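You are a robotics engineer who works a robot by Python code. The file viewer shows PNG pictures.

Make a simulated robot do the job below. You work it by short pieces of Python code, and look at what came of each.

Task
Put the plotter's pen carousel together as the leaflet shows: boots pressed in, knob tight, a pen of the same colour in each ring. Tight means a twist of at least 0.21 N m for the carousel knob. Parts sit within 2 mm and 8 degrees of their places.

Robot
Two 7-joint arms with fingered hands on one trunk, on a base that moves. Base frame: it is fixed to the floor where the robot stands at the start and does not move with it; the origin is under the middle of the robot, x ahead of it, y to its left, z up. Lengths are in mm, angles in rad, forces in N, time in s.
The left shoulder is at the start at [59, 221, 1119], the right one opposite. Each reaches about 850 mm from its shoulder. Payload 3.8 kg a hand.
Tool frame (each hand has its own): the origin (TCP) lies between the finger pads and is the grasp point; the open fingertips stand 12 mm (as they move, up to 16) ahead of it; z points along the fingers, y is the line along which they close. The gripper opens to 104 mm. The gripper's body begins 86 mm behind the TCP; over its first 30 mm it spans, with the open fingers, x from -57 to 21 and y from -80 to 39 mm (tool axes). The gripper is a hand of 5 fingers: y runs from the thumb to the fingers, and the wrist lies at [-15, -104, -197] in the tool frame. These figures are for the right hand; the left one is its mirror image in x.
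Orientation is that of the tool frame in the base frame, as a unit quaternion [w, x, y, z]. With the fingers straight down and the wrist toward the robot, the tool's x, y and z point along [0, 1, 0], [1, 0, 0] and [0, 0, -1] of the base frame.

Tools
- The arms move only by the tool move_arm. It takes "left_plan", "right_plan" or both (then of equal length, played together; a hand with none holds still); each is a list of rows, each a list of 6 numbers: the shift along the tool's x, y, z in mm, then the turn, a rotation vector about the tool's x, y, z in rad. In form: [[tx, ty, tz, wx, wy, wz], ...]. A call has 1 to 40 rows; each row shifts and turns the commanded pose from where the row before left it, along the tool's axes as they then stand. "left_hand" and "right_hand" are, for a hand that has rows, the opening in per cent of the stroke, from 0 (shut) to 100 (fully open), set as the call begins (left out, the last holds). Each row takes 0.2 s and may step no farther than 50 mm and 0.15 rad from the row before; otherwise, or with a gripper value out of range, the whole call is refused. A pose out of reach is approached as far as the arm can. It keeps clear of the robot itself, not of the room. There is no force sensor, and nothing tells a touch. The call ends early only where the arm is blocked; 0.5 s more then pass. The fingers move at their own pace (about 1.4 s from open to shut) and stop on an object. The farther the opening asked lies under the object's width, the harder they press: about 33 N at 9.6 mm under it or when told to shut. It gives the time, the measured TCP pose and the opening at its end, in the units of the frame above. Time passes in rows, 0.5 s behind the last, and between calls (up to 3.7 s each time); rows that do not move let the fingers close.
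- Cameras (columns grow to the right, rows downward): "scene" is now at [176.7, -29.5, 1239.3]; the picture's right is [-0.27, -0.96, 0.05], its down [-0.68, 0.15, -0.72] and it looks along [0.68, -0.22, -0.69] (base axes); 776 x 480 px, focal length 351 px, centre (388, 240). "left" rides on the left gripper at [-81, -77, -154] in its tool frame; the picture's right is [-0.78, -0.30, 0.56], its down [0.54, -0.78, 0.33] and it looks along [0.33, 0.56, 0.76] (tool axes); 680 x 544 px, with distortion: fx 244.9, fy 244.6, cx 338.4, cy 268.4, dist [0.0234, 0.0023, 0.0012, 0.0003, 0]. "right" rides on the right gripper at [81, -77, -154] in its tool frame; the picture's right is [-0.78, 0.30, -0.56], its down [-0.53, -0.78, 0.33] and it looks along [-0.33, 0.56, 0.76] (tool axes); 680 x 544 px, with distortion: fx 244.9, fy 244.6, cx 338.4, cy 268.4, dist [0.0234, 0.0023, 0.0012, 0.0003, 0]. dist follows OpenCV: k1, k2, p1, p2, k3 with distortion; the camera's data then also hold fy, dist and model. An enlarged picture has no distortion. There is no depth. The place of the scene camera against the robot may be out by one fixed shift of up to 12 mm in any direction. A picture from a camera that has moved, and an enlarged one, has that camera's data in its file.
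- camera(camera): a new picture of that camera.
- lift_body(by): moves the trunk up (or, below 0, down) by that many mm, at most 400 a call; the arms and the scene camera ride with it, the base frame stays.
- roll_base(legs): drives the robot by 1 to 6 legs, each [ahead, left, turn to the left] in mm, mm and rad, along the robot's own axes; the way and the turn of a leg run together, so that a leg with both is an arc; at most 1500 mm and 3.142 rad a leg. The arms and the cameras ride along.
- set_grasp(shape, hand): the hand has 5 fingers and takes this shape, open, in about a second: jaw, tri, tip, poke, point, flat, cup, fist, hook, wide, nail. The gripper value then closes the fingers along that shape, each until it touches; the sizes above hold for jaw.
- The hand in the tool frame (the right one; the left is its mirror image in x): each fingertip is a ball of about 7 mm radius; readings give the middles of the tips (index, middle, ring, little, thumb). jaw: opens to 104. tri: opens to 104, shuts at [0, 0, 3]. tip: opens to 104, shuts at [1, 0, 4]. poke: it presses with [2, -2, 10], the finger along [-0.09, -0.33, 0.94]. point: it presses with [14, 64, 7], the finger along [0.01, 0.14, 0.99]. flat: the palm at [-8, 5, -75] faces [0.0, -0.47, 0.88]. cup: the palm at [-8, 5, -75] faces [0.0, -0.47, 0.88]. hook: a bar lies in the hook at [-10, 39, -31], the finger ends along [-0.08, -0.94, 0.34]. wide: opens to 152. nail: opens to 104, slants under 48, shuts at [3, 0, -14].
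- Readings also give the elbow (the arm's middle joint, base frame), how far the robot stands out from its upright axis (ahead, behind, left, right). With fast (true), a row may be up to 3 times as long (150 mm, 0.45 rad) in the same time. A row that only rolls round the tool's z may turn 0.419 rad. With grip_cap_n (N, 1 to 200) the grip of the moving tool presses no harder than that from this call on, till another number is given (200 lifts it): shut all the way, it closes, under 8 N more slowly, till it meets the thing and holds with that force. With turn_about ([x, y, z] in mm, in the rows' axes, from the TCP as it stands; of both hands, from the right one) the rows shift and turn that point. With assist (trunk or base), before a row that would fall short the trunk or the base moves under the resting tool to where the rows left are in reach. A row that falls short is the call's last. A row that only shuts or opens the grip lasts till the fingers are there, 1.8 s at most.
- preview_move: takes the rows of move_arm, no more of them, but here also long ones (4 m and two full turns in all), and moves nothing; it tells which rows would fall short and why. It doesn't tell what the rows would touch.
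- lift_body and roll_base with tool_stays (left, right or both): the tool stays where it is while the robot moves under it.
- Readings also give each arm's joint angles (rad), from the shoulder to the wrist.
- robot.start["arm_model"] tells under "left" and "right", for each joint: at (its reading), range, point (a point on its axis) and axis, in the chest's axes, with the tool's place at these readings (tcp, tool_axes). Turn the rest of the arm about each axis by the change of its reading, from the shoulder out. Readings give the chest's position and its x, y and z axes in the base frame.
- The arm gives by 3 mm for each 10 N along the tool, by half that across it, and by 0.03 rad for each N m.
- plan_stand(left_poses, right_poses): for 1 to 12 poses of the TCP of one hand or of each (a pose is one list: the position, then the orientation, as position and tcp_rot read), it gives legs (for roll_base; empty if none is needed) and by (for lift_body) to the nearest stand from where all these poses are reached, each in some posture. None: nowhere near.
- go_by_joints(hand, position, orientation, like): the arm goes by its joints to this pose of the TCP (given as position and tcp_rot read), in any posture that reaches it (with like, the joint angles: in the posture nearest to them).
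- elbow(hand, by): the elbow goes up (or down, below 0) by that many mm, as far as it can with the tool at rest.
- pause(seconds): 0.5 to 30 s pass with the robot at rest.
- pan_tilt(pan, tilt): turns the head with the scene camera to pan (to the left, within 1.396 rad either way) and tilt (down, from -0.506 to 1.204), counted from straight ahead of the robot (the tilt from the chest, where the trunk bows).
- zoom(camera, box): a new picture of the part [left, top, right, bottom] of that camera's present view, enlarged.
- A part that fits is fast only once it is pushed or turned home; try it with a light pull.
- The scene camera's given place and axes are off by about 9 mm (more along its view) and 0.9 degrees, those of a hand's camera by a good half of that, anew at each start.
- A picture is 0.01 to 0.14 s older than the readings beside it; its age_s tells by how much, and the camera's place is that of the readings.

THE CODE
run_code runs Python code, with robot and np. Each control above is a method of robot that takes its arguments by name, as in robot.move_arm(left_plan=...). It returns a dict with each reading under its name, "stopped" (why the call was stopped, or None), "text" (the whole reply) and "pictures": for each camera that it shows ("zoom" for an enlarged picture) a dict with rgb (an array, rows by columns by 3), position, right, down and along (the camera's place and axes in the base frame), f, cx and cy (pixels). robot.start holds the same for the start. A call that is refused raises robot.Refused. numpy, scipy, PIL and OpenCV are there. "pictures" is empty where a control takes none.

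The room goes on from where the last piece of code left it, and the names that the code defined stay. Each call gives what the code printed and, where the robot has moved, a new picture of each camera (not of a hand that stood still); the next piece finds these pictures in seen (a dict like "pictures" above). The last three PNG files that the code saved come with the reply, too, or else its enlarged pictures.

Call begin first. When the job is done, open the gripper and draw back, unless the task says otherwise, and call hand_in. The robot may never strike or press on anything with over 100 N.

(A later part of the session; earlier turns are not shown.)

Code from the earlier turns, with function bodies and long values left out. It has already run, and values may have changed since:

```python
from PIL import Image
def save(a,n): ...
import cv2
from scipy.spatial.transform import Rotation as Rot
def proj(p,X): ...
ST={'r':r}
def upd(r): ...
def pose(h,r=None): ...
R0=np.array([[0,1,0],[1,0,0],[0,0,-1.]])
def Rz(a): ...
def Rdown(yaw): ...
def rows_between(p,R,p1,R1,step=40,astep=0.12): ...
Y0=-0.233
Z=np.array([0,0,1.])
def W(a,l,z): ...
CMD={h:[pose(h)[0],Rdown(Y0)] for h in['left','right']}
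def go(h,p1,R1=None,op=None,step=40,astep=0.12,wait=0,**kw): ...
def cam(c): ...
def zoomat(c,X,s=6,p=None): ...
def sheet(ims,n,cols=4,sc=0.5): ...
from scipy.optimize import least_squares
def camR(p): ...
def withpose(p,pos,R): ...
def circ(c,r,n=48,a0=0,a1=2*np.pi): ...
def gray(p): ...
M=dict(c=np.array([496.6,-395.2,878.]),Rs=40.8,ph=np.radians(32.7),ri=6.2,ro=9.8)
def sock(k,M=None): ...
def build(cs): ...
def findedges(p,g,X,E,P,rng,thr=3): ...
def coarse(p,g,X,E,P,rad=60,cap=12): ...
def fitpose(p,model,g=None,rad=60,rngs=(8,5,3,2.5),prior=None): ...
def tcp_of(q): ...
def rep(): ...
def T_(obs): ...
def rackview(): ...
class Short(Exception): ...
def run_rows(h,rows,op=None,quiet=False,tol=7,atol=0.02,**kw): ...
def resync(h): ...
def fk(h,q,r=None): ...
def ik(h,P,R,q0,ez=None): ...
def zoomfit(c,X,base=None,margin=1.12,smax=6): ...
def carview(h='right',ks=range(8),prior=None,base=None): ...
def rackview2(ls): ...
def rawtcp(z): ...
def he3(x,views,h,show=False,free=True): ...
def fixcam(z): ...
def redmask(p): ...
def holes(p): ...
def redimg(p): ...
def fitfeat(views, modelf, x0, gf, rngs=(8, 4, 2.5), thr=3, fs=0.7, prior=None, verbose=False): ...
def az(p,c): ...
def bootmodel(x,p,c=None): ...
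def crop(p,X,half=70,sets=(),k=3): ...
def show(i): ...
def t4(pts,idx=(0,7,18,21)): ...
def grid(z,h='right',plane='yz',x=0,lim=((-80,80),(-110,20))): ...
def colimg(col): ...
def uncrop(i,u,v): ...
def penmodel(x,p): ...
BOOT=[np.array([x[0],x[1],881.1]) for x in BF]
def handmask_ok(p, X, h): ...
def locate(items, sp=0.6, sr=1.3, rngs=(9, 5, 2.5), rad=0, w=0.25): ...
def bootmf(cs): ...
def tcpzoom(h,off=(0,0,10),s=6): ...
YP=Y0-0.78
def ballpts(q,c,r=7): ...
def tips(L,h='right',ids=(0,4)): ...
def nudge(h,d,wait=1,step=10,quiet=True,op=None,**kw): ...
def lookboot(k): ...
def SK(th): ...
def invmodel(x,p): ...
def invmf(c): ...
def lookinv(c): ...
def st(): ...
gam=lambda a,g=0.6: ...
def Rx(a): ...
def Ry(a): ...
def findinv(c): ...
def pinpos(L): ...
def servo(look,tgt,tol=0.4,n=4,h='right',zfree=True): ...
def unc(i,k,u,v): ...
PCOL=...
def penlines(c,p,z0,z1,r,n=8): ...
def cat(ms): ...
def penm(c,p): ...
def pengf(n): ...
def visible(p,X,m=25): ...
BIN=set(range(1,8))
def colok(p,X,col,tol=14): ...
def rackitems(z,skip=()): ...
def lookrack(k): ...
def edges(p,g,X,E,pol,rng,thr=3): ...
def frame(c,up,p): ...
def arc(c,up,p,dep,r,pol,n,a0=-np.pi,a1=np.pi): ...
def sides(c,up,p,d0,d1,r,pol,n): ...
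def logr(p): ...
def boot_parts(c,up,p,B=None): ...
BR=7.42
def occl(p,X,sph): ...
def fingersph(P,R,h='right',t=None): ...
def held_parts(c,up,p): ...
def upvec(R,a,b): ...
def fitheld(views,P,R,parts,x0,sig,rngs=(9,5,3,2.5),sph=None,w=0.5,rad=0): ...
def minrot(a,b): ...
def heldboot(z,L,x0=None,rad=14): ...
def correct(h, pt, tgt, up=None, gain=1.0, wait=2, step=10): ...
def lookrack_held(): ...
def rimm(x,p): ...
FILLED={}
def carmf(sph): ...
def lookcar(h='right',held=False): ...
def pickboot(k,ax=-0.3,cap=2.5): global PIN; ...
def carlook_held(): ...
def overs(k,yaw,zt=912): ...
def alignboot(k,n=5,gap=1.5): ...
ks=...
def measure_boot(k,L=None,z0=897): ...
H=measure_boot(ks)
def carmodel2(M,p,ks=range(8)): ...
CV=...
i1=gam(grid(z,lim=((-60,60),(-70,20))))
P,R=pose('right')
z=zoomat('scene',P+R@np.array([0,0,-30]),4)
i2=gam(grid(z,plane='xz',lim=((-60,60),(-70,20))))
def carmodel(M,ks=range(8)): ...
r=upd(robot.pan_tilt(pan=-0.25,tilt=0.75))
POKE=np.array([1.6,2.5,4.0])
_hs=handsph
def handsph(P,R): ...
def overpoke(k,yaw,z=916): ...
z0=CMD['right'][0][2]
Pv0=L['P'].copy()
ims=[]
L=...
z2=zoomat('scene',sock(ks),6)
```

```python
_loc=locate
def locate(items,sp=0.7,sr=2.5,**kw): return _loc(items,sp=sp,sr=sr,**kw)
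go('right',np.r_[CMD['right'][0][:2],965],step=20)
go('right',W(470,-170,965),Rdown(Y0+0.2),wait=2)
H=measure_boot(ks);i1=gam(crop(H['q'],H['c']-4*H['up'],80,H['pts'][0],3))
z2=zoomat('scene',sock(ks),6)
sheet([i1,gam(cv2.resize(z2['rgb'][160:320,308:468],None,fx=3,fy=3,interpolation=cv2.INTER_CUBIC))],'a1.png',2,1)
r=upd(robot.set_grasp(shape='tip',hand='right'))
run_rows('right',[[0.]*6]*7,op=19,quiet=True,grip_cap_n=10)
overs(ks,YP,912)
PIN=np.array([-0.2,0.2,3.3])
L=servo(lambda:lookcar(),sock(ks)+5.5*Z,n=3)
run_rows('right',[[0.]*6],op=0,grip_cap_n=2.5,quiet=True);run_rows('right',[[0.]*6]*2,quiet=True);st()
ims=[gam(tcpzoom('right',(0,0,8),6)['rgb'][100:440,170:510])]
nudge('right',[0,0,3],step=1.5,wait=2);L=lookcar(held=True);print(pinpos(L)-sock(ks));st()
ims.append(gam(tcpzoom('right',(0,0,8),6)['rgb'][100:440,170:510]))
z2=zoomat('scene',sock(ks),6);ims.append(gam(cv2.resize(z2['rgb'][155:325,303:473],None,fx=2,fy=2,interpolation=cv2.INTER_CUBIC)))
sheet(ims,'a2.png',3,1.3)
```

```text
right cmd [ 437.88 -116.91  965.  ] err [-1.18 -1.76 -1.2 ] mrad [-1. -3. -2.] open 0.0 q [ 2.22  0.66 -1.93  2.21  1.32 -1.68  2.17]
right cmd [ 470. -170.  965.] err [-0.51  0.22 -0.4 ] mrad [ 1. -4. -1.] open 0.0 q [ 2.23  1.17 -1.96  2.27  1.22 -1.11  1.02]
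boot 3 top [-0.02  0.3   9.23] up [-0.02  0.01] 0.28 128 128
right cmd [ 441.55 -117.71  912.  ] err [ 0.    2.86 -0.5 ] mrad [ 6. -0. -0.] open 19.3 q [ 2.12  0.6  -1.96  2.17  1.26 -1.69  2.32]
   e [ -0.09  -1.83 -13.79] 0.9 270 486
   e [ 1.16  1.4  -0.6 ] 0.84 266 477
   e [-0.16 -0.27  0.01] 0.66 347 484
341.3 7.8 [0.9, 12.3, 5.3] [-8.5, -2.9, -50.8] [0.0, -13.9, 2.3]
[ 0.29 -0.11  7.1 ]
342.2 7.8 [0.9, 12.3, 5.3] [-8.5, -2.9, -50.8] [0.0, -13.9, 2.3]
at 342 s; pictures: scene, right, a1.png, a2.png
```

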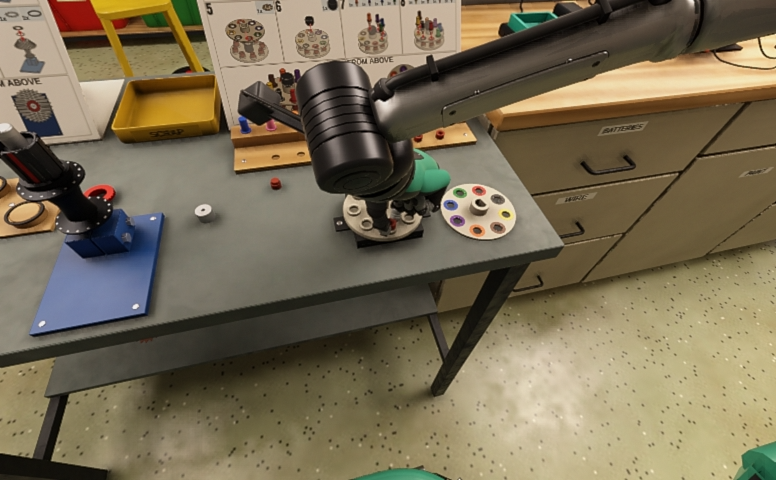

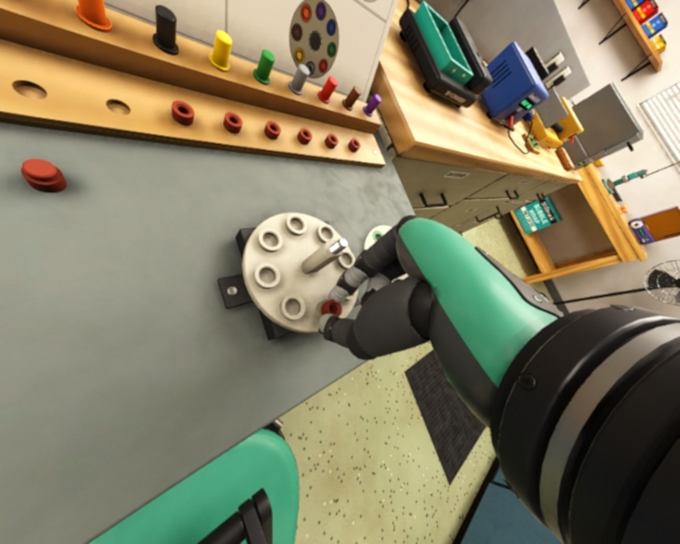

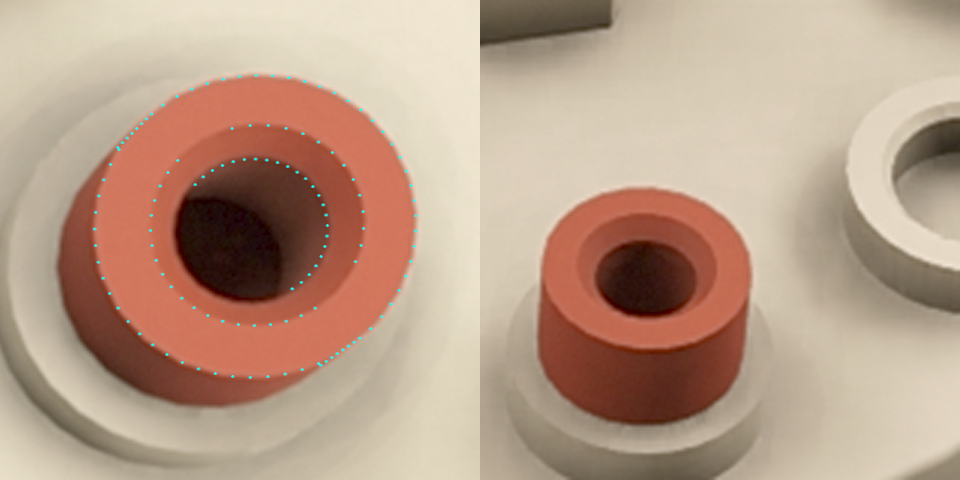

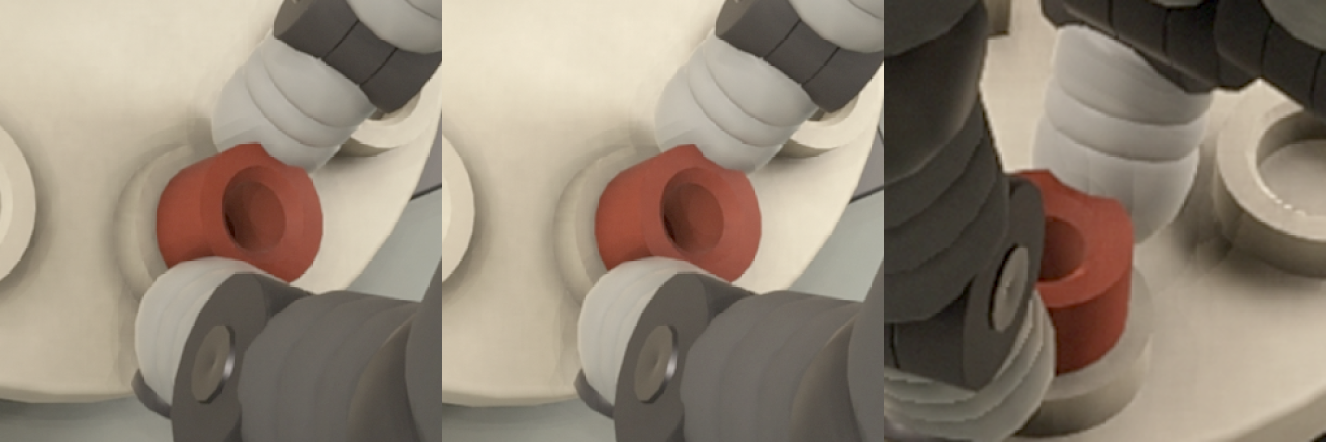

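```python
nudge('right',[0,0,-2.5],wait=1)
run_rows('right',[[0.]*6]*5,op=19,quiet=True)
nudge('right',[0,0,14],step=5,wait=0);nudge('right',[0,0,45],step=20,wait=0)
FILLED[ks]=897.1
def checkcar():
    L=lookcar();q=L['qs'][0];sph=handsph(L['P'],L['R'])
    q2=fitpose(q,carmf(sph)(q),rad=0,rngs=(4,2.5));P,R=tcp_of(q2);Pm,Rm=rawtcp(q)
    print('prior fit',L['med'].round(2),L['dx'],'| free fit',q2['med'].round(2),'centre shift',(Pm-(Rm@R.T)@(P-M['c']))-M['c'],'rot',Rot.from_matrix(Rm@R.T).as_rotvec()*1000);return q2
for p_,y_ in((W(470,-170,965),0.2),(W(500,-150,970),0.9),(W(470,-130,980),-0.3)):
    go('right',p_,Rdown(Y0+y_),wait=2);q2=checkcar()
```

```text
right cmd [ 470. -170.  965.] err [-0.35 -0.88 -1.  ] mrad [-3.  0.  2.] open 20.8 q [ 2.2   1.17 -1.93  2.27  1.22 -1.12  1.  ]
prior fit 0.28 [-0.35 -0.57 -0.11 -3.02  1.67 11.5 ] | free fit 0.17 centre shift [-2.59 -1.03  2.06] rot [ -6.1   -1.41 -10.52]
right cmd [ 500. -150.  970.] err [-0.08  1.41 -0.  ] mrad [-2. -4. -1.] open 20.8 q [ 2.15  1.09 -1.9   1.98  1.79 -0.88 -0.06]
prior fit 0.29 [-0.39 -0.97 -0.1  -3.94  0.95 10.15] | free fit 0.17 centre shift [-1.4  -2.23  2.47] rot [-4.69 -4.19 -9.95]
right cmd [ 470. -130.  980.] err [-2.02 -1.39 -0.1 ] mrad [-0. -7. -2.] open 20.8 q [ 2.3   0.83 -1.95  2.23  1.23 -1.44  1.7 ]
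prior fit 0.28 [-0.37  0.16 -0.38  0.54  2.43 11.63] | free fit 0.16 centre shift [-3.43 -0.06  2.65] rot [ -6.25   1.89 -10.96]
at 353 s; pictures: scene, right, 610_zoom.png, 613_zoom.png, 616_zoom.png
```

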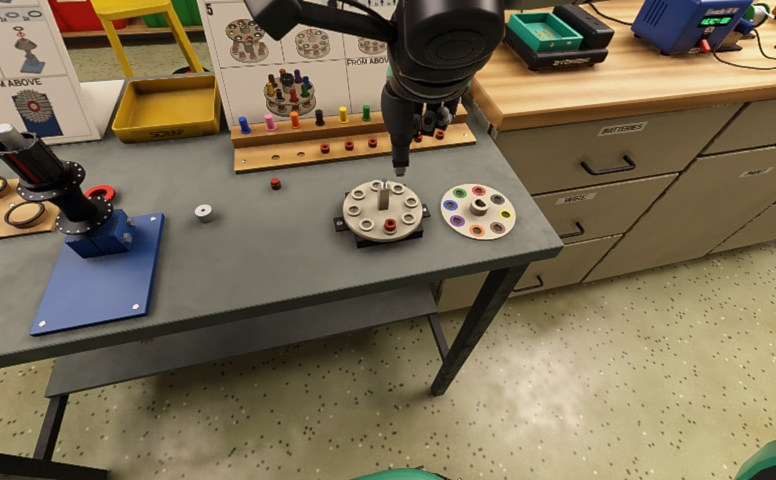

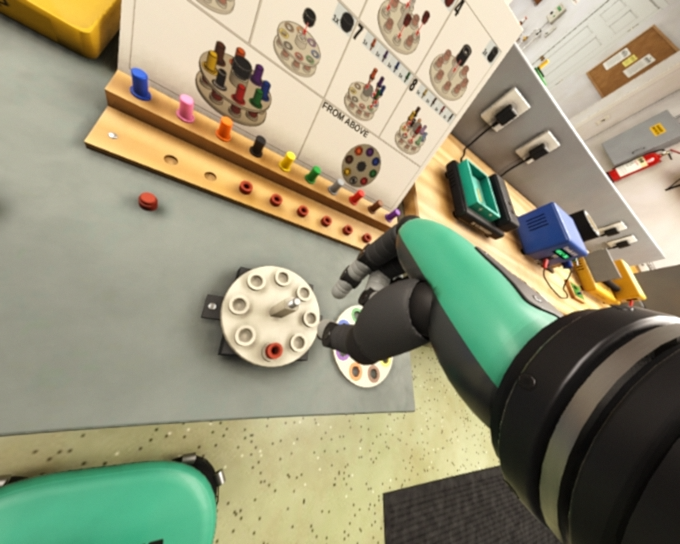

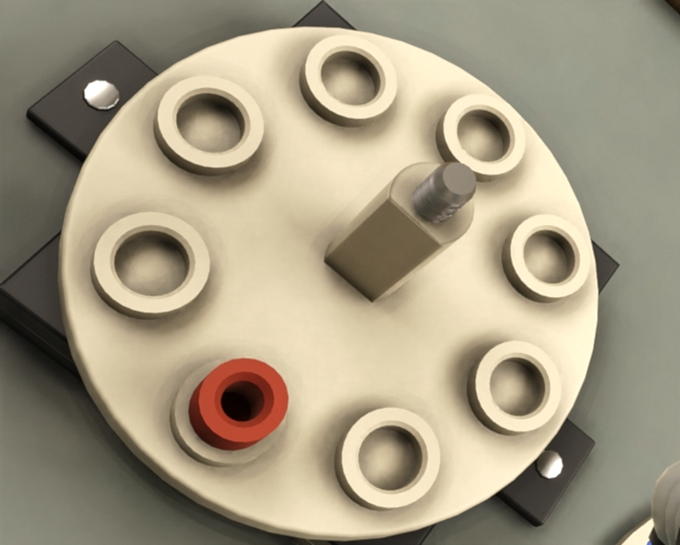

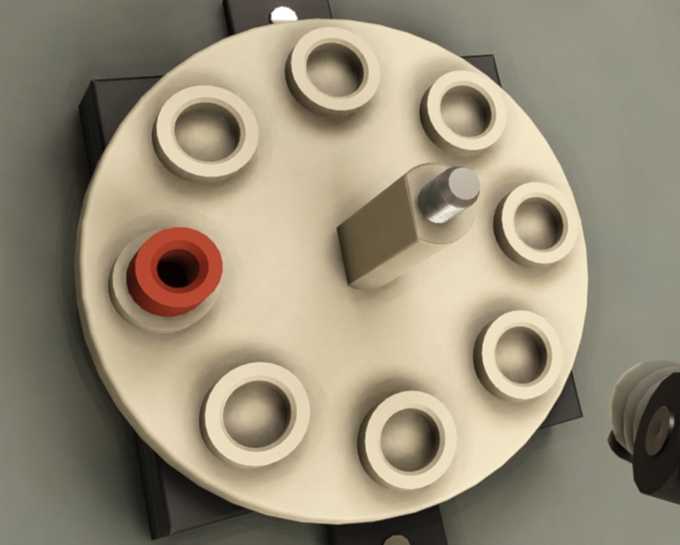

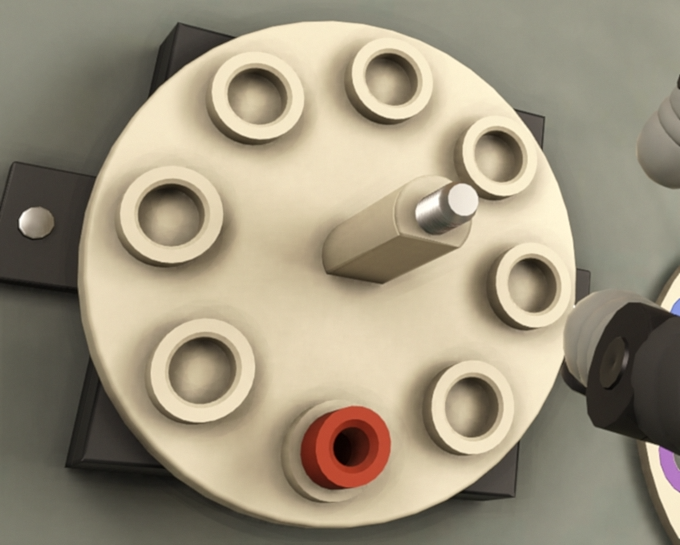

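```python
def locate(items,sp=0.7,sr=2.5,rngs=(9,5,2.5),rad=0,w=0.25,pivot=None,sphi=25):
    z0=fixcam(items[0][0]);pos0=z0['position'];R00=camR(z0);x=np.zeros(7)
    def cp(y,obj=True):
        p_,R_=pos0+y[:3],Rot.from_rotvec(y[3:6]/1000).as_matrix()@R00
        if pivot is not None and obj:
            Q=Rz(-y[6]/1000);return pivot+Q@(p_-pivot),Q@R_
        return p_,R_
    if rad:
        z,mf,gf=items[0];q=withpose(z,*cp(x));X,E,P=mf(q);_,dx,dy=coarse(q,gf(z),X,E[:,:3],P,rad)
        d=(X.mean(0)-pos0)@R00[:,2];x[:3]=-(R00[:,0]*dx+R00[:,1]*dy)*d/z['f']
    for rng in rngs:
        O=[]
        for z,mf,gf in items:
            q=withpose(z,*cp(x));X,E,P=mf(q)
            if len(X)<2: O.append((X[:0],None,None));continue
            f,n,ok=findedges(q,gf(z),X,E,P,rng);O.append((X[ok],f[ok],n[ok]))
        def raw(y): return np.concatenate([((np.atleast_2d(proj(withpose(z,*cp(y)),X))-f)*n).sum(1) for (z,_,_),(X,f,n) in zip(items,O) if len(X)])
        def res(y):
            e=raw(y);k=0.7 if rng<4 else 2.0
            e=np.sign(e)*k*np.sqrt(np.log1p((e/k)**2))
            return np.r_[e*w/0.5,y[:3]/sp,y[3:6]/sr,y[6]/sphi]
        x=least_squares(res,x).x
    e=raw(x);qs=[withpose(z,*cp(x,False)) for z,_,_ in items]
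    if pivot is not None: O=[((X-pivot)@Rz(x[6]/1000).T+pivot,f,n) for X,f,n in O]
    P,R=tcp_of(qs[0])
    return dict(P=P,R=R,qs=qs,med=np.median(abs(e)),inl=int((abs(e)<1).sum()),n=len(e),dx=x,O=O)
def lookcar(h='right',held=False):
    base=cam(h);zc=zoomfit(h,circ(M['c'],53,16)[0],base,1.08)
    P,R=tcp_of(fixcam(zc));sph=handsph(P,R)+([(P+R@np.array([0,0,d]),9) for d in(3,10)] if held else [])
    sph=sph+[(sock(k)+6*Z,9) for k in FILLED if False]
    it=[(zc,carmf(sph),gray)]
    cs=[np.r_[sock(k)[:2],z] for k,z in FILLED.items() if z is not None]
    if cs:
        def mf(p):
            X,E,Pp=cat([arc(c,Z,p,0,BR,1,20,-1.5,1.5) for c in cs]);ok=occl(p,X,sph);return X[ok],E[ok],Pp[ok]
        it.append((zc,mf,redimg))
    L=locate(it,rad=16,rngs=(7,4,2.5,2.5),w=0.2,pivot=M['c'].copy());ST['Pv']=L['P']
    if L['inl']>0.6*L['n']: M['ph']+=L['dx'][6]/1000
    else: print('POOR carousel fit',L['inl'],L['n'])
    return L
L=lookcar();print(L['med'],L['dx'],np.degrees(M['ph']))
def alignboot(k,n=5,gap=1.5,tol=0.45):
    for i in range(n):
        L,H=carlook_held();tg=sock(k)+gap*Z;e=tg-H['tip']
        print(' t',ST['r']['time_s'],'e',e,'up',H['up'][:2],'x',H['x'],H['inl'],'car',L['med'].round(2),L['inl'],L['n'])
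        if H['inl']<40: raise Exception('boot not found')
        if np.linalg.norm(e[:2])<tol and abs(e[2])<1 and np.linalg.norm(H['up'][:2])<0.05: break
        if i==n-1: break
        correct('right',H['tip'],H['tip']+e*(1 if np.linalg.norm(e)>1.5 else 0.7),H['up'] if np.linalg.norm(H['up'][:2])>0.04 else None,wait=2)
    return L,H,e
def insertboot(ks,yaw):
    L,H,e=alignboot(ks)
    if np.linalg.norm(e[:2])>1.0: raise Exception('not aligned')
    nudge('right',[e[0]*.5,e[1]*.5,e[2]-2.7],step=1.5,wait=2)
    for i in range(3):
        L,H=carlook_held();d=H['tip']-sock(ks);print('  tip',d,'up',H['up'][:2],H['x'],H['inl'])
        if d[2]<-3.7: break
        if np.linalg.norm(d[:2])>1.8 or np.linalg.norm(H['up'][:2])>0.15: raise Exception('off')
        dz=-0.5 if np.linalg.norm(d[:2])>0.8 else max(-4.6-d[2],-3)
        nudge('right',[-.7*d[0],-.7*d[1],dz],step=1.5,wait=2)
    im=gam(crop(H['q'],H['c']-4*H['up'],100,H['pts'][0],2))
    if d[2]>-2.5 or np.linalg.norm(d[:2])>1.2 or np.linalg.norm(H['up'][:2])>0.12: save(im,'a1.png');raise Exception('not in')
    run_rows('right',[[0.]*6]*5,op=18,quiet=True);FILLED[ks]=None
    nudge('right',[0,0,14],step=5,wait=0)
    im2=gam(tcpzoom('right',(0,0,20),6)['rgb'][72:472,140:540])
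    go('right',np.r_[sock(ks)[:2],958],Rdown(yaw),step=20,quiet=True)
    return [im,im2]
def torack(k):
    p,R=CMD['right'];p1=np.r_[p[:2],max(p[2],958)];p2=np.r_[BOOT[k][:2],950];p3=np.r_[BOOT[k][:2],893];R2=Rdown(YP)
    rows=rows_between(p,R,p1,R,25)+rows_between(p1,R,p2,R2,35,0.14)+rows_between(p2,R2,p3,R2,18)+[[0.]*6]*2
    return run_rows('right',rows,op=19)
def doboot(k,th,yawdeg):
    torack(k);H=pickboot(k)
    if not(H['inl']>45 and abs(H['x'][0])<2 and np.abs(H['x'][3:]).max()<0.17):
        save(gam(crop(H['q'],H['c']-4*H['up'],100,H['pts'][0],3)),'a1.png');raise Exception('poor grasp')
    BIN.discard(k);ks=SK(th);yaw=Y0+np.radians(yawdeg);overs(ks,yaw)
    return insertboot(ks,yaw)
ims=doboot(2,271,0);sheet(ims,'a1.png',2,1)
```

```text
0.17226126535250455 [  0.14   0.36  -0.38   1.82  -0.03   0.53 -13.26] 31.92438359657558
right cmd [630.48 -55.76 893.  ] err [-0.41 -1.2  -0.9 ] mrad [-1. -4.  3.] open 20.8 q [ 1.96  0.17 -2.    1.25  1.27 -1.45  1.9 ]
   e [ 0.41  2.08 -8.52] 0.79 84 133
   e [ 0.32  0.07 -0.31] 0.71 76 97
359.5 8.2 [1.0, 13.3, 4.5] [-7.8, -3.9, -52.1] [0.2, -13.0, 3.4]
held [-0.02  0.68  0.9   0.01  0.03] 0.4 80 360.4
right cmd [ 481.73 -156.99  912.  ] err [-0.54  0.26  1.5 ] mrad [ 2.  4. -8.] open 7.9 q [ 2.17  1.01 -2.07  2.24  1.02 -1.14  1.4 ]
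 t 363.4 e [ 0.28  0.93 -8.58] up [0.04 0.  ] x [-0.14  0.77  0.71  0.01  0.03] 86 car 0.17 522 560
 t 364.1 e [-0.62 -0.55  1.02] up [ 0.03 -0.  ] x [-0.12  0.71  0.65  0.01  0.03] 85 car 0.18 473 518
 t 364.7 e [ 0.35 -0.23  0.12] up [ 0.03 -0.  ] x [-0.11  0.7   0.64  0.01  0.03] 85 car 0.15 483 522
  tip [ 0.07  0.47 -0.89] up [ 0.03 -0.  ] [-0.1   0.68  0.59  0.01  0.03] 85
  tip [ 0.01  0.16 -3.81] up [ 0.02 -0.  ] [-0.11  0.59  0.32  0.01  0.02] 87
at 371 s; pictures: scene, right, a1.png
```

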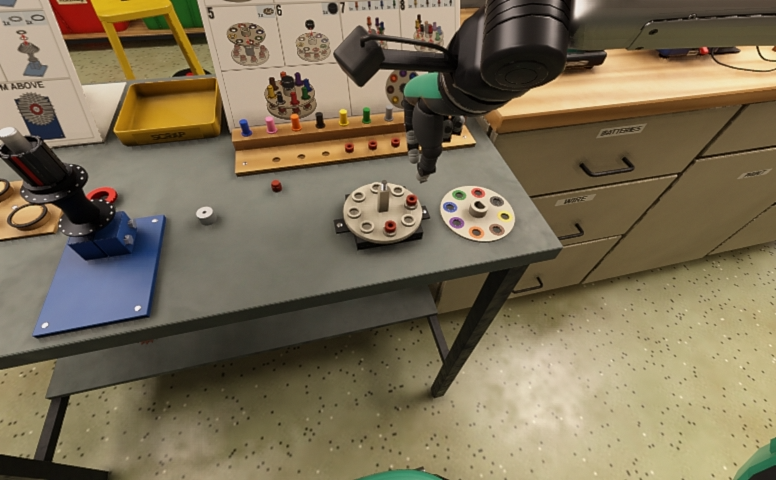

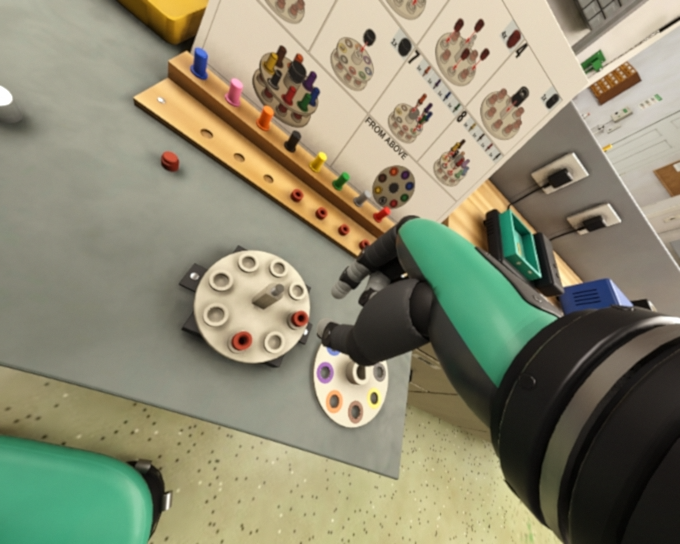

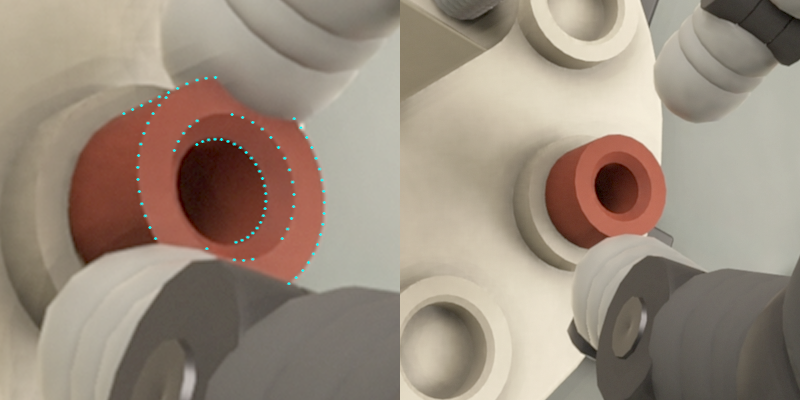

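```python
def lookrack_held():
    z=tcpzoom('right',(0,0,8),6);q=fixcam(z);P,R=tcp_of(q);L=dict(P=P,R=R,qs=[q]);ST['Pv']=P;return L,heldboot(z,L)
PCOL.update(orange=[235,125,45],yellow=[235,200,45],green=[50,135,55],red=[215,50,40],brown=[125,70,40],purple=[110,45,135],pink=[235,135,170],blue=[50,80,175])
ims=doboot(3,1,55);ims+=doboot(4,91,46);sheet(ims,'a1.png',4,0.85)
```

```text
right cmd [631.24 -94.73 893.  ] err [ 0.69 -1.66  0.6 ] mrad [-3. -5. -3.] open 18.6 q [ 2.    0.28 -2.02  1.34  1.27 -1.43  1.89]
   e [ 0.74  2.18 -9.37] 0.79 75 136
   e [-0.02 -0.57  0.44] 0.69 80 130
   e [ 0.24  0.38 -0.55] 0.93 47 93
   e [-0.6  -1.17 -1.18] 0.66 61 94
   e [-0.2   0.4  -0.62] 0.55 64 90
378.6 14.6 [0.7, 12.6, 4.4] [-7.5, -3.4, -51.8] [0.5, -15.6, 3.4]
held [-1.89  0.02  0.61  0.01 -0.03] 0.31 77 379.7
right cmd [ 521.54 -116.69  912.  ] err [-1.34 -1.28 -0.6 ] mrad [ 3.  1. -1.] open 14.9 q [ 2.02  0.96 -1.93  1.88  1.75 -0.76 -0.1 ]
 t 384.2 e [-0.05  1.62 -7.65] up [-0.03 -0.01] x [-1.74  0.3   0.56  0.02 -0.03] 79 car 0.2 460 484
 t 384.9 e [-0.69  1.59 -0.04] up [-0.03 -0.01] x [-1.72  0.29  0.51  0.02 -0.03] 78 car 0.17 413 438
 t 385.6 e [-0.25 -0.46  0.43] up [-0.03 -0.01] x [-1.73  0.3   0.53  0.02 -0.03] 76 car 0.18 414 435
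 t 386.6 e [ 0.04 -0.74 -0.95] up [-0.05 -0.03] x [-2.1  -0.03  0.78  0.02 -0.06] 82 car 0.18 405 437
 t 387.4 e [-0.72 -0.18 -0.01] up [-0.01 -0.01] x [-2.18 -0.06  0.73  0.02 -0.07] 80 car 0.19 436 458
  tip [ 0.15  0.78 -1.29] up [0.   0.01] [-2.13  0.24  0.4   0.02 -0.05] 80
  tip [ 0.74  0.26 -4.69] up [ 0.1  -0.02] [-3.79  0.35  0.13 -0.06  0.  ] 78
right cmd [ 631.79 -133.7   893.  ] err [ 0.93 -0.64  1.1 ] mrad [ 5. -3. -7.] open 20.6 q [ 2.    0.37 -2.04  1.39  1.24 -1.39  1.86]
   e [-1.38  0.8  -9.99] 0.75 65 91
   e [ 1.48  0.55 -0.21] 0.6 71 96
   e [-0.08  0.33  0.29] 0.7 58 93
401.0 10.8 [1.1, 13.1, 4.0] [-9.1, -3.9, -52.3] [0.2, -12.8, 3.1]
held [-0.92  0.33  0.9  -0.    0.04] 0.3 76 401.9
right cmd [481.05 -77.   912.  ] err [0.47 0.3  0.9 ] mrad [-3.  4.  2.] open 10.8 q [ 2.08  0.92 -1.97  2.08  1.42 -0.76  0.45]
 t 405.9 e [ 0.61  0.39 -7.45] up [-0.01  0.01] x [-0.87  0.16  0.92  0.01 -0.01] 79 car 0.15 334 356
 t 406.5 e [-1.3  -0.92 -0.17] up [-0.01  0.  ] x [-0.88  0.18  0.94  0.01 -0.01] 80 car 0.13 312 335
 t 407.3 e [ 0.68  1.33 -0.92] up [-0.01  0.01] x [-0.82  0.12  0.8   0.01 -0.01] 78 car 0.15 313 341
 t 408.0 e [ 0.23 -0.71  0.26] up [-0.01  0.  ] x [-0.86  0.16  0.92  0.01 -0.01] 78 car 0.16 293 315
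 t 408.7 e [ 0.65  0.08 -0.33] up [-0.01  0.  ] x [-0.88  0.18  0.94  0.01 -0.01] 78 car 0.14 304 327
  tip [ 0.99 -0.38 -1.36] up [-0.07  0.03] [-0.59  0.14  0.62  0.06 -0.04] 71
  tip [-0.54  0.2  -2.75] up [-0.03 -0.02] [-0.63  0.04  0.48  0.   -0.03] 79
  tip [-0.32  0.11 -4.18] up [-0.02 -0.02] [-0.67  0.02  0.53 -0.   -0.03] 75
at 415 s; pictures: scene, right, a1.png
```

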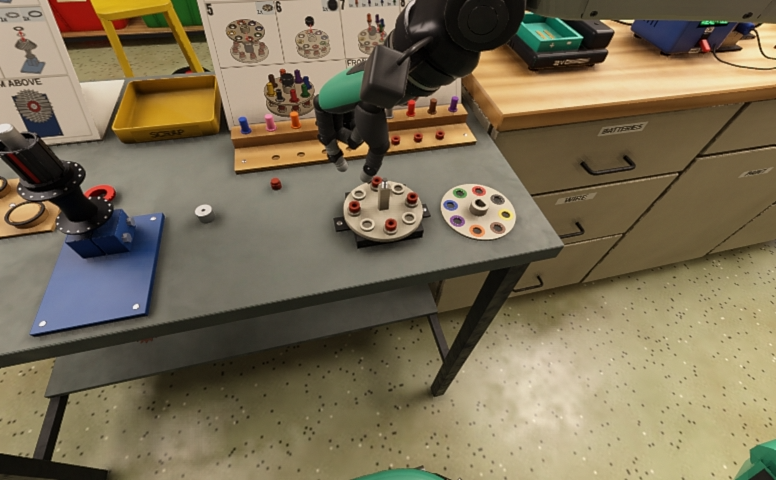

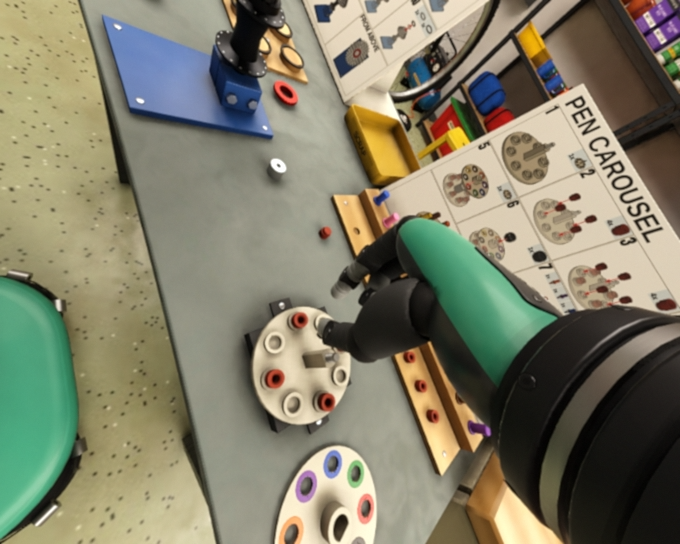

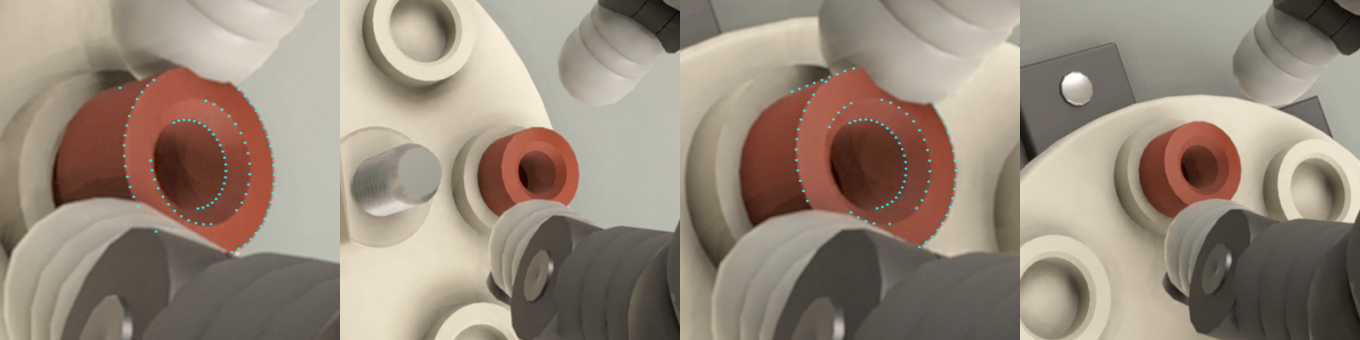

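```python
def measure_all(ks,show=None):
    L=lookcar();ims=[]
    for k in ks:
        H=measure_boot(k,L);ims.append(gam(crop(H['q'],H['c']-4*H['up'],80,H['pts'][0],2)))
    return ims
VIEW=(W(470,-190,965),Rdown(Y0+0.1))
go('right',*VIEW,wait=2);ims=measure_all([3,5,7,1])
r=upd(robot.set_grasp(shape='poke',hand='right'))
def press(th,yawdeg,depth=12):
    k=SK(th);L=overpoke(k,Y0+np.radians(yawdeg));Pv0=L['P'].copy();z0=CMD['right'][0][2]
    e=sock(k)+16*Z-(L['P']+L['R']@POKE)
    nudge('right',[0,0,e[2]-4],step=2,wait=1,tol=15,atol=0.06)
    nudge('right',[0,0,4-depth],step=1.5,wait=2,tol=15,atol=0.06);L=lookcar()
    print(' pressed: give',(L['P'][2]-Pv0[2])-(CMD['right'][0][2]-z0),'ball',(L['P']+L['R']@POKE-sock(k)),ST['r']['right_fingertips'][0])
    im=gam(tcpzoom('right',(0,0,12),6)['rgb'][110:430,180:500])
    nudge('right',[0,0,20],step=4,wait=0,tol=15,atol=0.06);go('right',np.r_[CMD['right'][0][:2],958],step=20,quiet=True)
    FILLED[k]=897.1;return im
ims2=[press(271,0),press(1,60),press(91,46)]
go('right',*VIEW,wait=2);ims3=measure_all([3,5,7,1])
sheet(ims+ims3+ims2,'a1.png',4,1)
```

```text
right cmd [ 470. -190.  965.] err [-1.59 -1.21  1.  ] mrad [-2. -4. -4.] open 16.2 q [ 2.23  1.21 -1.96  2.29  1.19 -1.17  1.08]
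boot 3 top [-0.14  0.01  9.47] up [-0.02  0.  ] 0.28 126 128
boot 5 top [-0.06 -0.14  9.61] up [-0.01  0.01] 0.19 119 119
boot 7 top [0.04 0.11 9.64] up [-0.02  0.01] 0.18 115 115
boot 1 top [-0.09 -0.12  8.6 ] up [-0.03 -0.  ] 0.28 121 121
right cmd [ 479.5  -158.59  916.  ] err [-0.21 -0.54  0.9 ] mrad [-0.  0. -1.] open 0.2 q [ 2.17  1.02 -2.05  2.26  1.03 -1.15  1.38]
  e [ 0.81  0.06 -8.43] 0.2 399 432
  e [-0.52  0.59  0.55] 0.21 391 422
  e [ 0.41 -0.16 -0.44] 0.2 392 425
 pressed: give 7.288520659263554 ball [ 0.6   0.53 11.31] [3.3, -2.3, 2.4]
right cmd [ 521.67 -119.53  916.  ] err [-0.76 -1.47  0.8 ] mrad [ 9.  1. -1.] open 0.2 q [ 1.96  0.96 -1.86  1.83  1.83 -0.8  -0.27]
  e [ 1.72  1.11 -8.42] 0.22 416 435
  e [ 0.35 -0.38  0.77] 0.22 396 419
 pressed: give 8.209547742120094 ball [ 1.17  1.55 12.2 ] [1.9, 0.2, 2.8]
right cmd [480.09 -79.91 916.  ] err [-1.26  1.14  1.5 ] mrad [-0.  0. -5.] open 0.2 q [ 2.05  0.93 -1.95  2.08  1.41 -0.77  0.44]
  e [ 1.23 -1.39 -9.62] 0.19 264 282
  e [ 1.55 -0.32  0.85] 0.18 242 263
  e [-1.06  0.94 -0.31] 0.19 248 264
 pressed: give 8.637562515587433 ball [ 2.42 -0.31 12.66] [2.8, -1.8, 2.0]
right cmd [ 470. -190.  965.] err [-0.81  1.13  4.6 ] mrad [ 1. -2. -4.] open 0.2 q [ 2.25  1.2  -1.94  2.29  1.21 -1.18  1.08]
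boot 3 top [-0.13  0.06  9.49] up [-0.02  0.01] 0.27 128 128
boot 5 top [-0.01  0.02  9.07] up [-0.01  0.01] 0.16 116 116
boot 7 top [-0.    0.03  9.22] up [-0.03  0.01] 0.15 115 115
boot 1 top [-0.05  0.03  9.24] up [-0.02 -0.  ] 0.2 121 121
at 448 s; pictures: scene, right, a1.png
```

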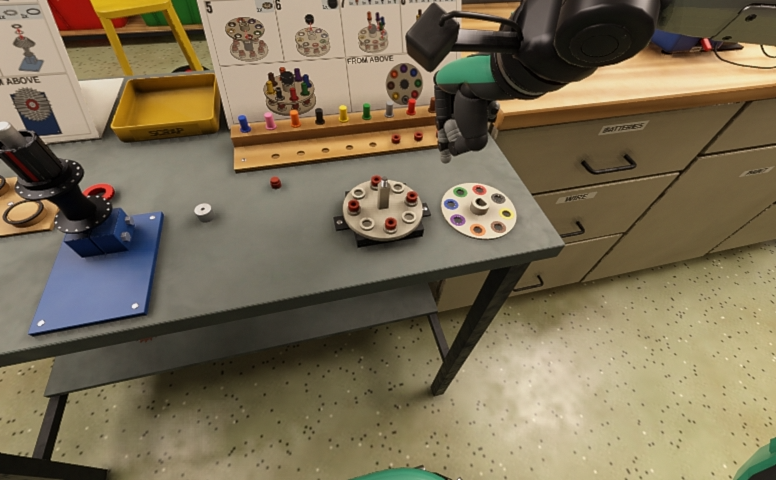

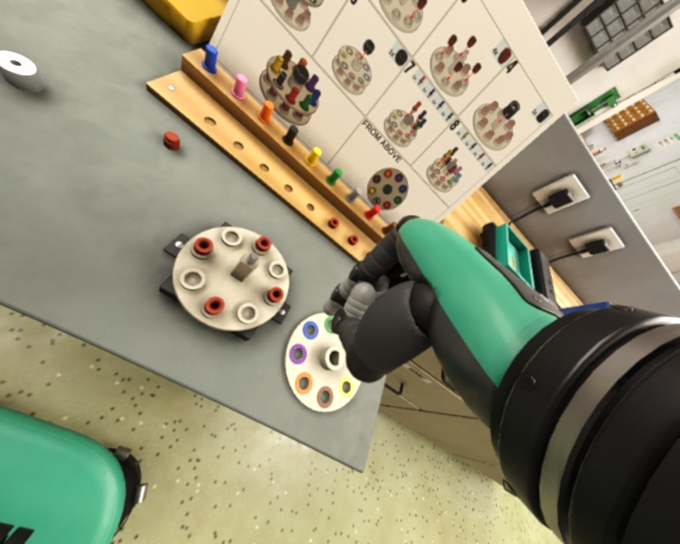

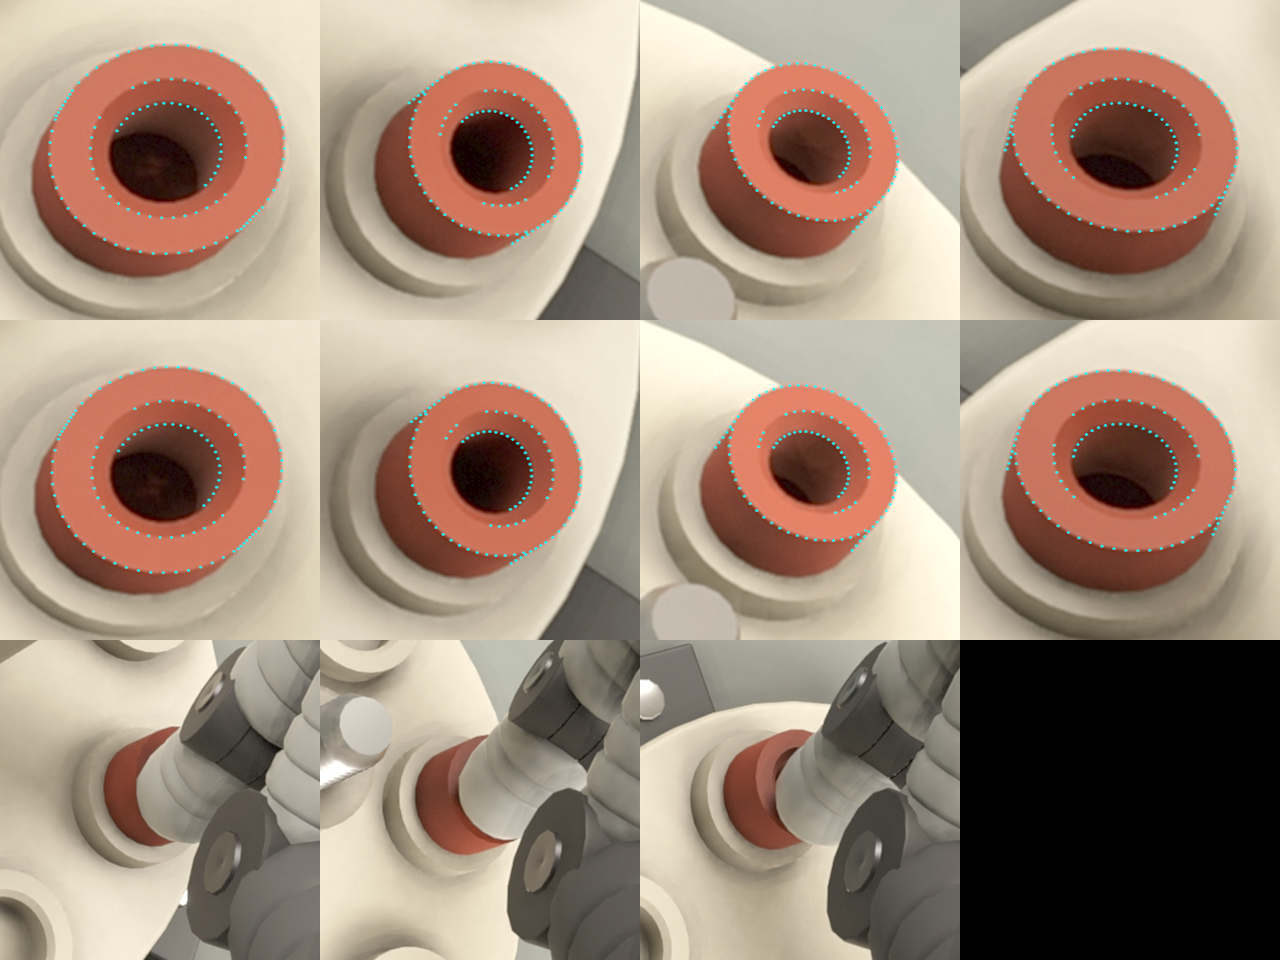

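```python
r=upd(robot.set_grasp(shape='tip',hand='right'))
run_rows('right',[[0.]*6]*7,op=18,quiet=True,grip_cap_n=10)
def pulltest(th,yawdeg):
    global PIN
    k=SK(th);overs(k,Y0+np.radians(yawdeg),914);PIN=np.array([-0.2,0.2,3.3])
    zsave=FILLED[k];FILLED[k]=None
    for tz in(11,5.5,5.5):
        L=lookcar();e=sock(k)+tz*Z-pinpos(L)
        if np.linalg.norm(e)>0.7: nudge('right',e,wait=2,step=5)
    run_rows('right',[[0.]*6],op=0,grip_cap_n=2.5,quiet=True);run_rows('right',[[0.]*6]*2,quiet=True)
    out=[];ims=[]
    for dz in(0,3.5):
        if dz: nudge('right',[0,0,dz],step=1.5,wait=2)
        L=lookcar(held=True);z=tcpzoom('right',(0,0,8),6);q=withpose(z,L['qs'][0]['position'],camR(L['qs'][0]))
        H=fitheld([q],sock(k)+9.2*Z,R0,boot_parts,[0,0,0,0,0],np.array([.15,.15,3,.03,.03]),sph=fingersph(L['P'],L['R']),rngs=(14,8,4,2.5))
        out.append((round(H['c'][2]-sock(k)[2],1),round(pinpos(L)[2]-sock(k)[2],1),round(pose('right')[0][2]-CMD['right'][0][2],1),H['inl']));ims.append(gam(z['rgb'][130:400,190:460]))
    print('pull',th,'(boot top, pin, meas-cmd, inl):',out)
    nudge('right',[0,0,-3.2],step=2,wait=1)
    run_rows('right',[[0.]*6]*5,op=18,quiet=True)
    nudge('right',[0,0,14],step=5,wait=0);go('right',np.r_[CMD['right'][0][:2],958],step=20,quiet=True);FILLED[k]=zsave
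    return ims
ims=pulltest(271,0)+pulltest(1,60)+pulltest(91,46)
go('right',*VIEW,wait=2);ims3=measure_all([3,5,7,1]);print(np.degrees(M['ph']))
sheet(ims,'a1.png',6,0.85)
```

```text
right cmd [ 482.19 -156.99  914.  ] err [1.07 1.06 2.3 ] mrad [ 3. -0.  0.] open 17.7 q [ 2.08  1.02 -1.97  2.24  1.   -1.18  1.36]
POOR carousel fit 239 401
pull 271 (boot top, pin, meas-cmd, inl): [(np.float64(9.2), np.float64(5.9), np.float64(0.2), 87), (np.float64(10.4), np.float64(7.4), np.float64(-0.5), 88)]
right cmd [ 521.54 -116.34  914.  ] err [-1.56 -0.25  2.4 ] mrad [-0. -6. -1.] open 16.6 q [ 1.95  0.95 -1.87  1.84  1.81 -0.79 -0.26]
pull 1 (boot top, pin, meas-cmd, inl): [(np.float64(9.3), np.float64(5.1), np.float64(0.6), 86), (np.float64(11.0), np.float64(7.7), np.float64(1.2), 81)]
right cmd [480.89 -77.   914.  ] err [ 1.23 -0.06  0.9 ] mrad [-1. -2.  2.] open 16.9 q [ 2.05  0.92 -1.96  2.07  1.41 -0.75  0.44]
pull 91 (boot top, pin, meas-cmd, inl): [(np.float64(9.3), np.float64(5.6), np.float64(1.1), 81), (np.float64(10.5), np.float64(8.7), np.float64(0.5), 73)]
right cmd [ 470. -190.  965.] err [-1.57  0.85  2.7 ] mrad [ 4. -5. -1.] open 16.0 q [ 2.24  1.21 -1.93  2.29  1.21 -1.18  1.07]
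boot 3 top [-0.14  0.03  9.37] up [-0.02  0.01] 0.27 128 128
boot 5 top [-0.04 -0.02  9.09] up [-0.01  0.01] 0.18 116 116
boot 7 top [-0.01  0.    9.29] up [-0.03  0.01] 0.16 115 115
boot 1 top [-0.05  0.03  9.18] up [-0.02 -0.  ] 0.23 120 120
32.73214045366249
at 492 s; pictures: scene, right, a1.png
```

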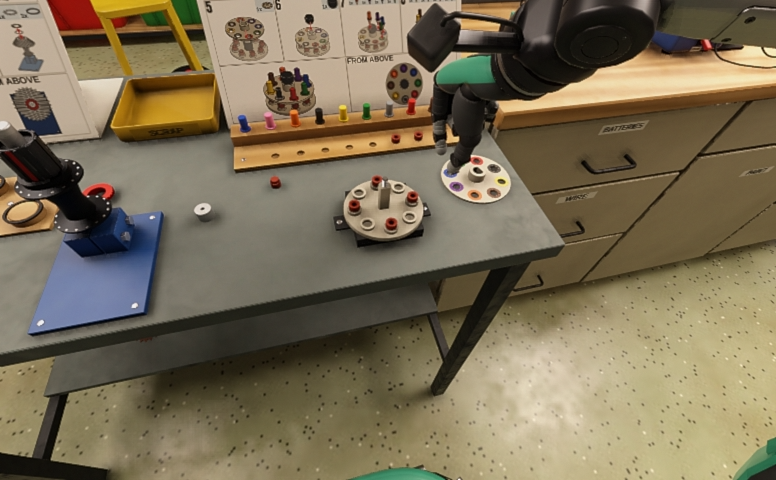

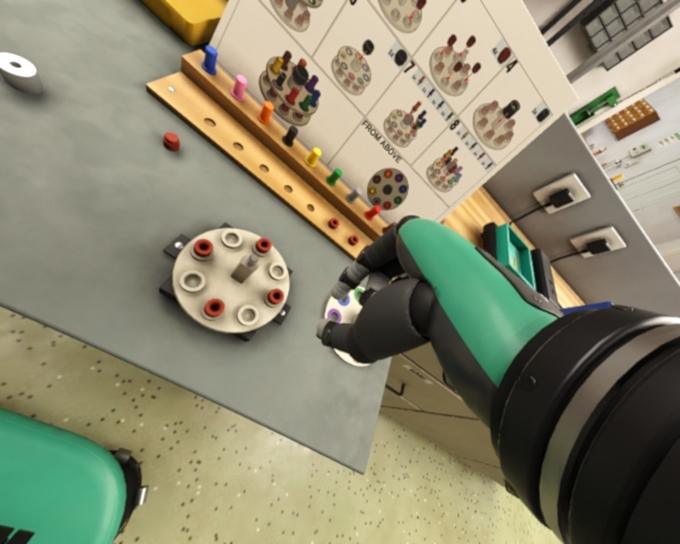

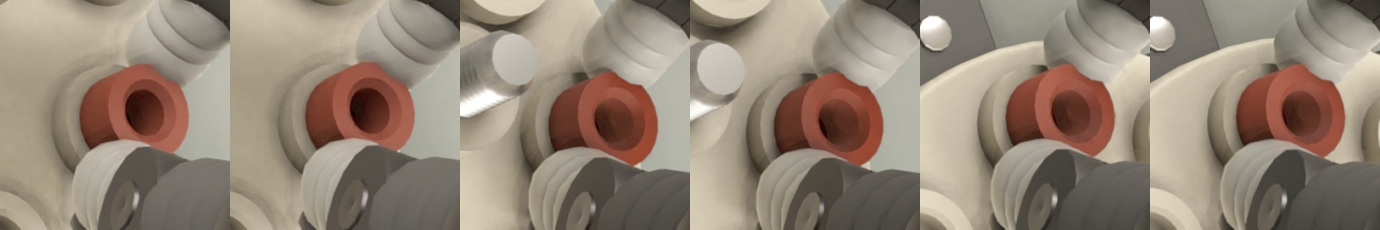

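```python
import glob,os
fs=sorted(glob.glob('/workdir/runs/start0/*_right.png')+glob.glob('/workdir/runs/start0/*_scene.png'),key=lambda f:int(os.path.basename(f).split('_')[0]))
print([os.path.basename(f) for f in fs[-34:]])
ims=[]
for f in fs[-30:]:
    im=np.array(Image.open(f).convert('RGB'))[:544,:680].copy();cv2.putText(im,os.path.basename(f),(10,50),0,1.5,(255,255,0),3);ims.append(im)
sheet(ims,'a1.png',6,0.34)
```

```text
[]
Traceback (most recent call last):
  File "code64", line 7, in <module>
    sheet(ims,'a1.png',6,0.34)
    ~~~~~^^^^^^^^^^^^^^^^^^^^^
  File "code10", line 20, in sheet
    h=max(i.shape[0] for i in ims);w=max(i.shape[1] for i in ims)
ValueError: max() iterable argument is empty
at 492 s; pictures: none, as the robot has not moved
```

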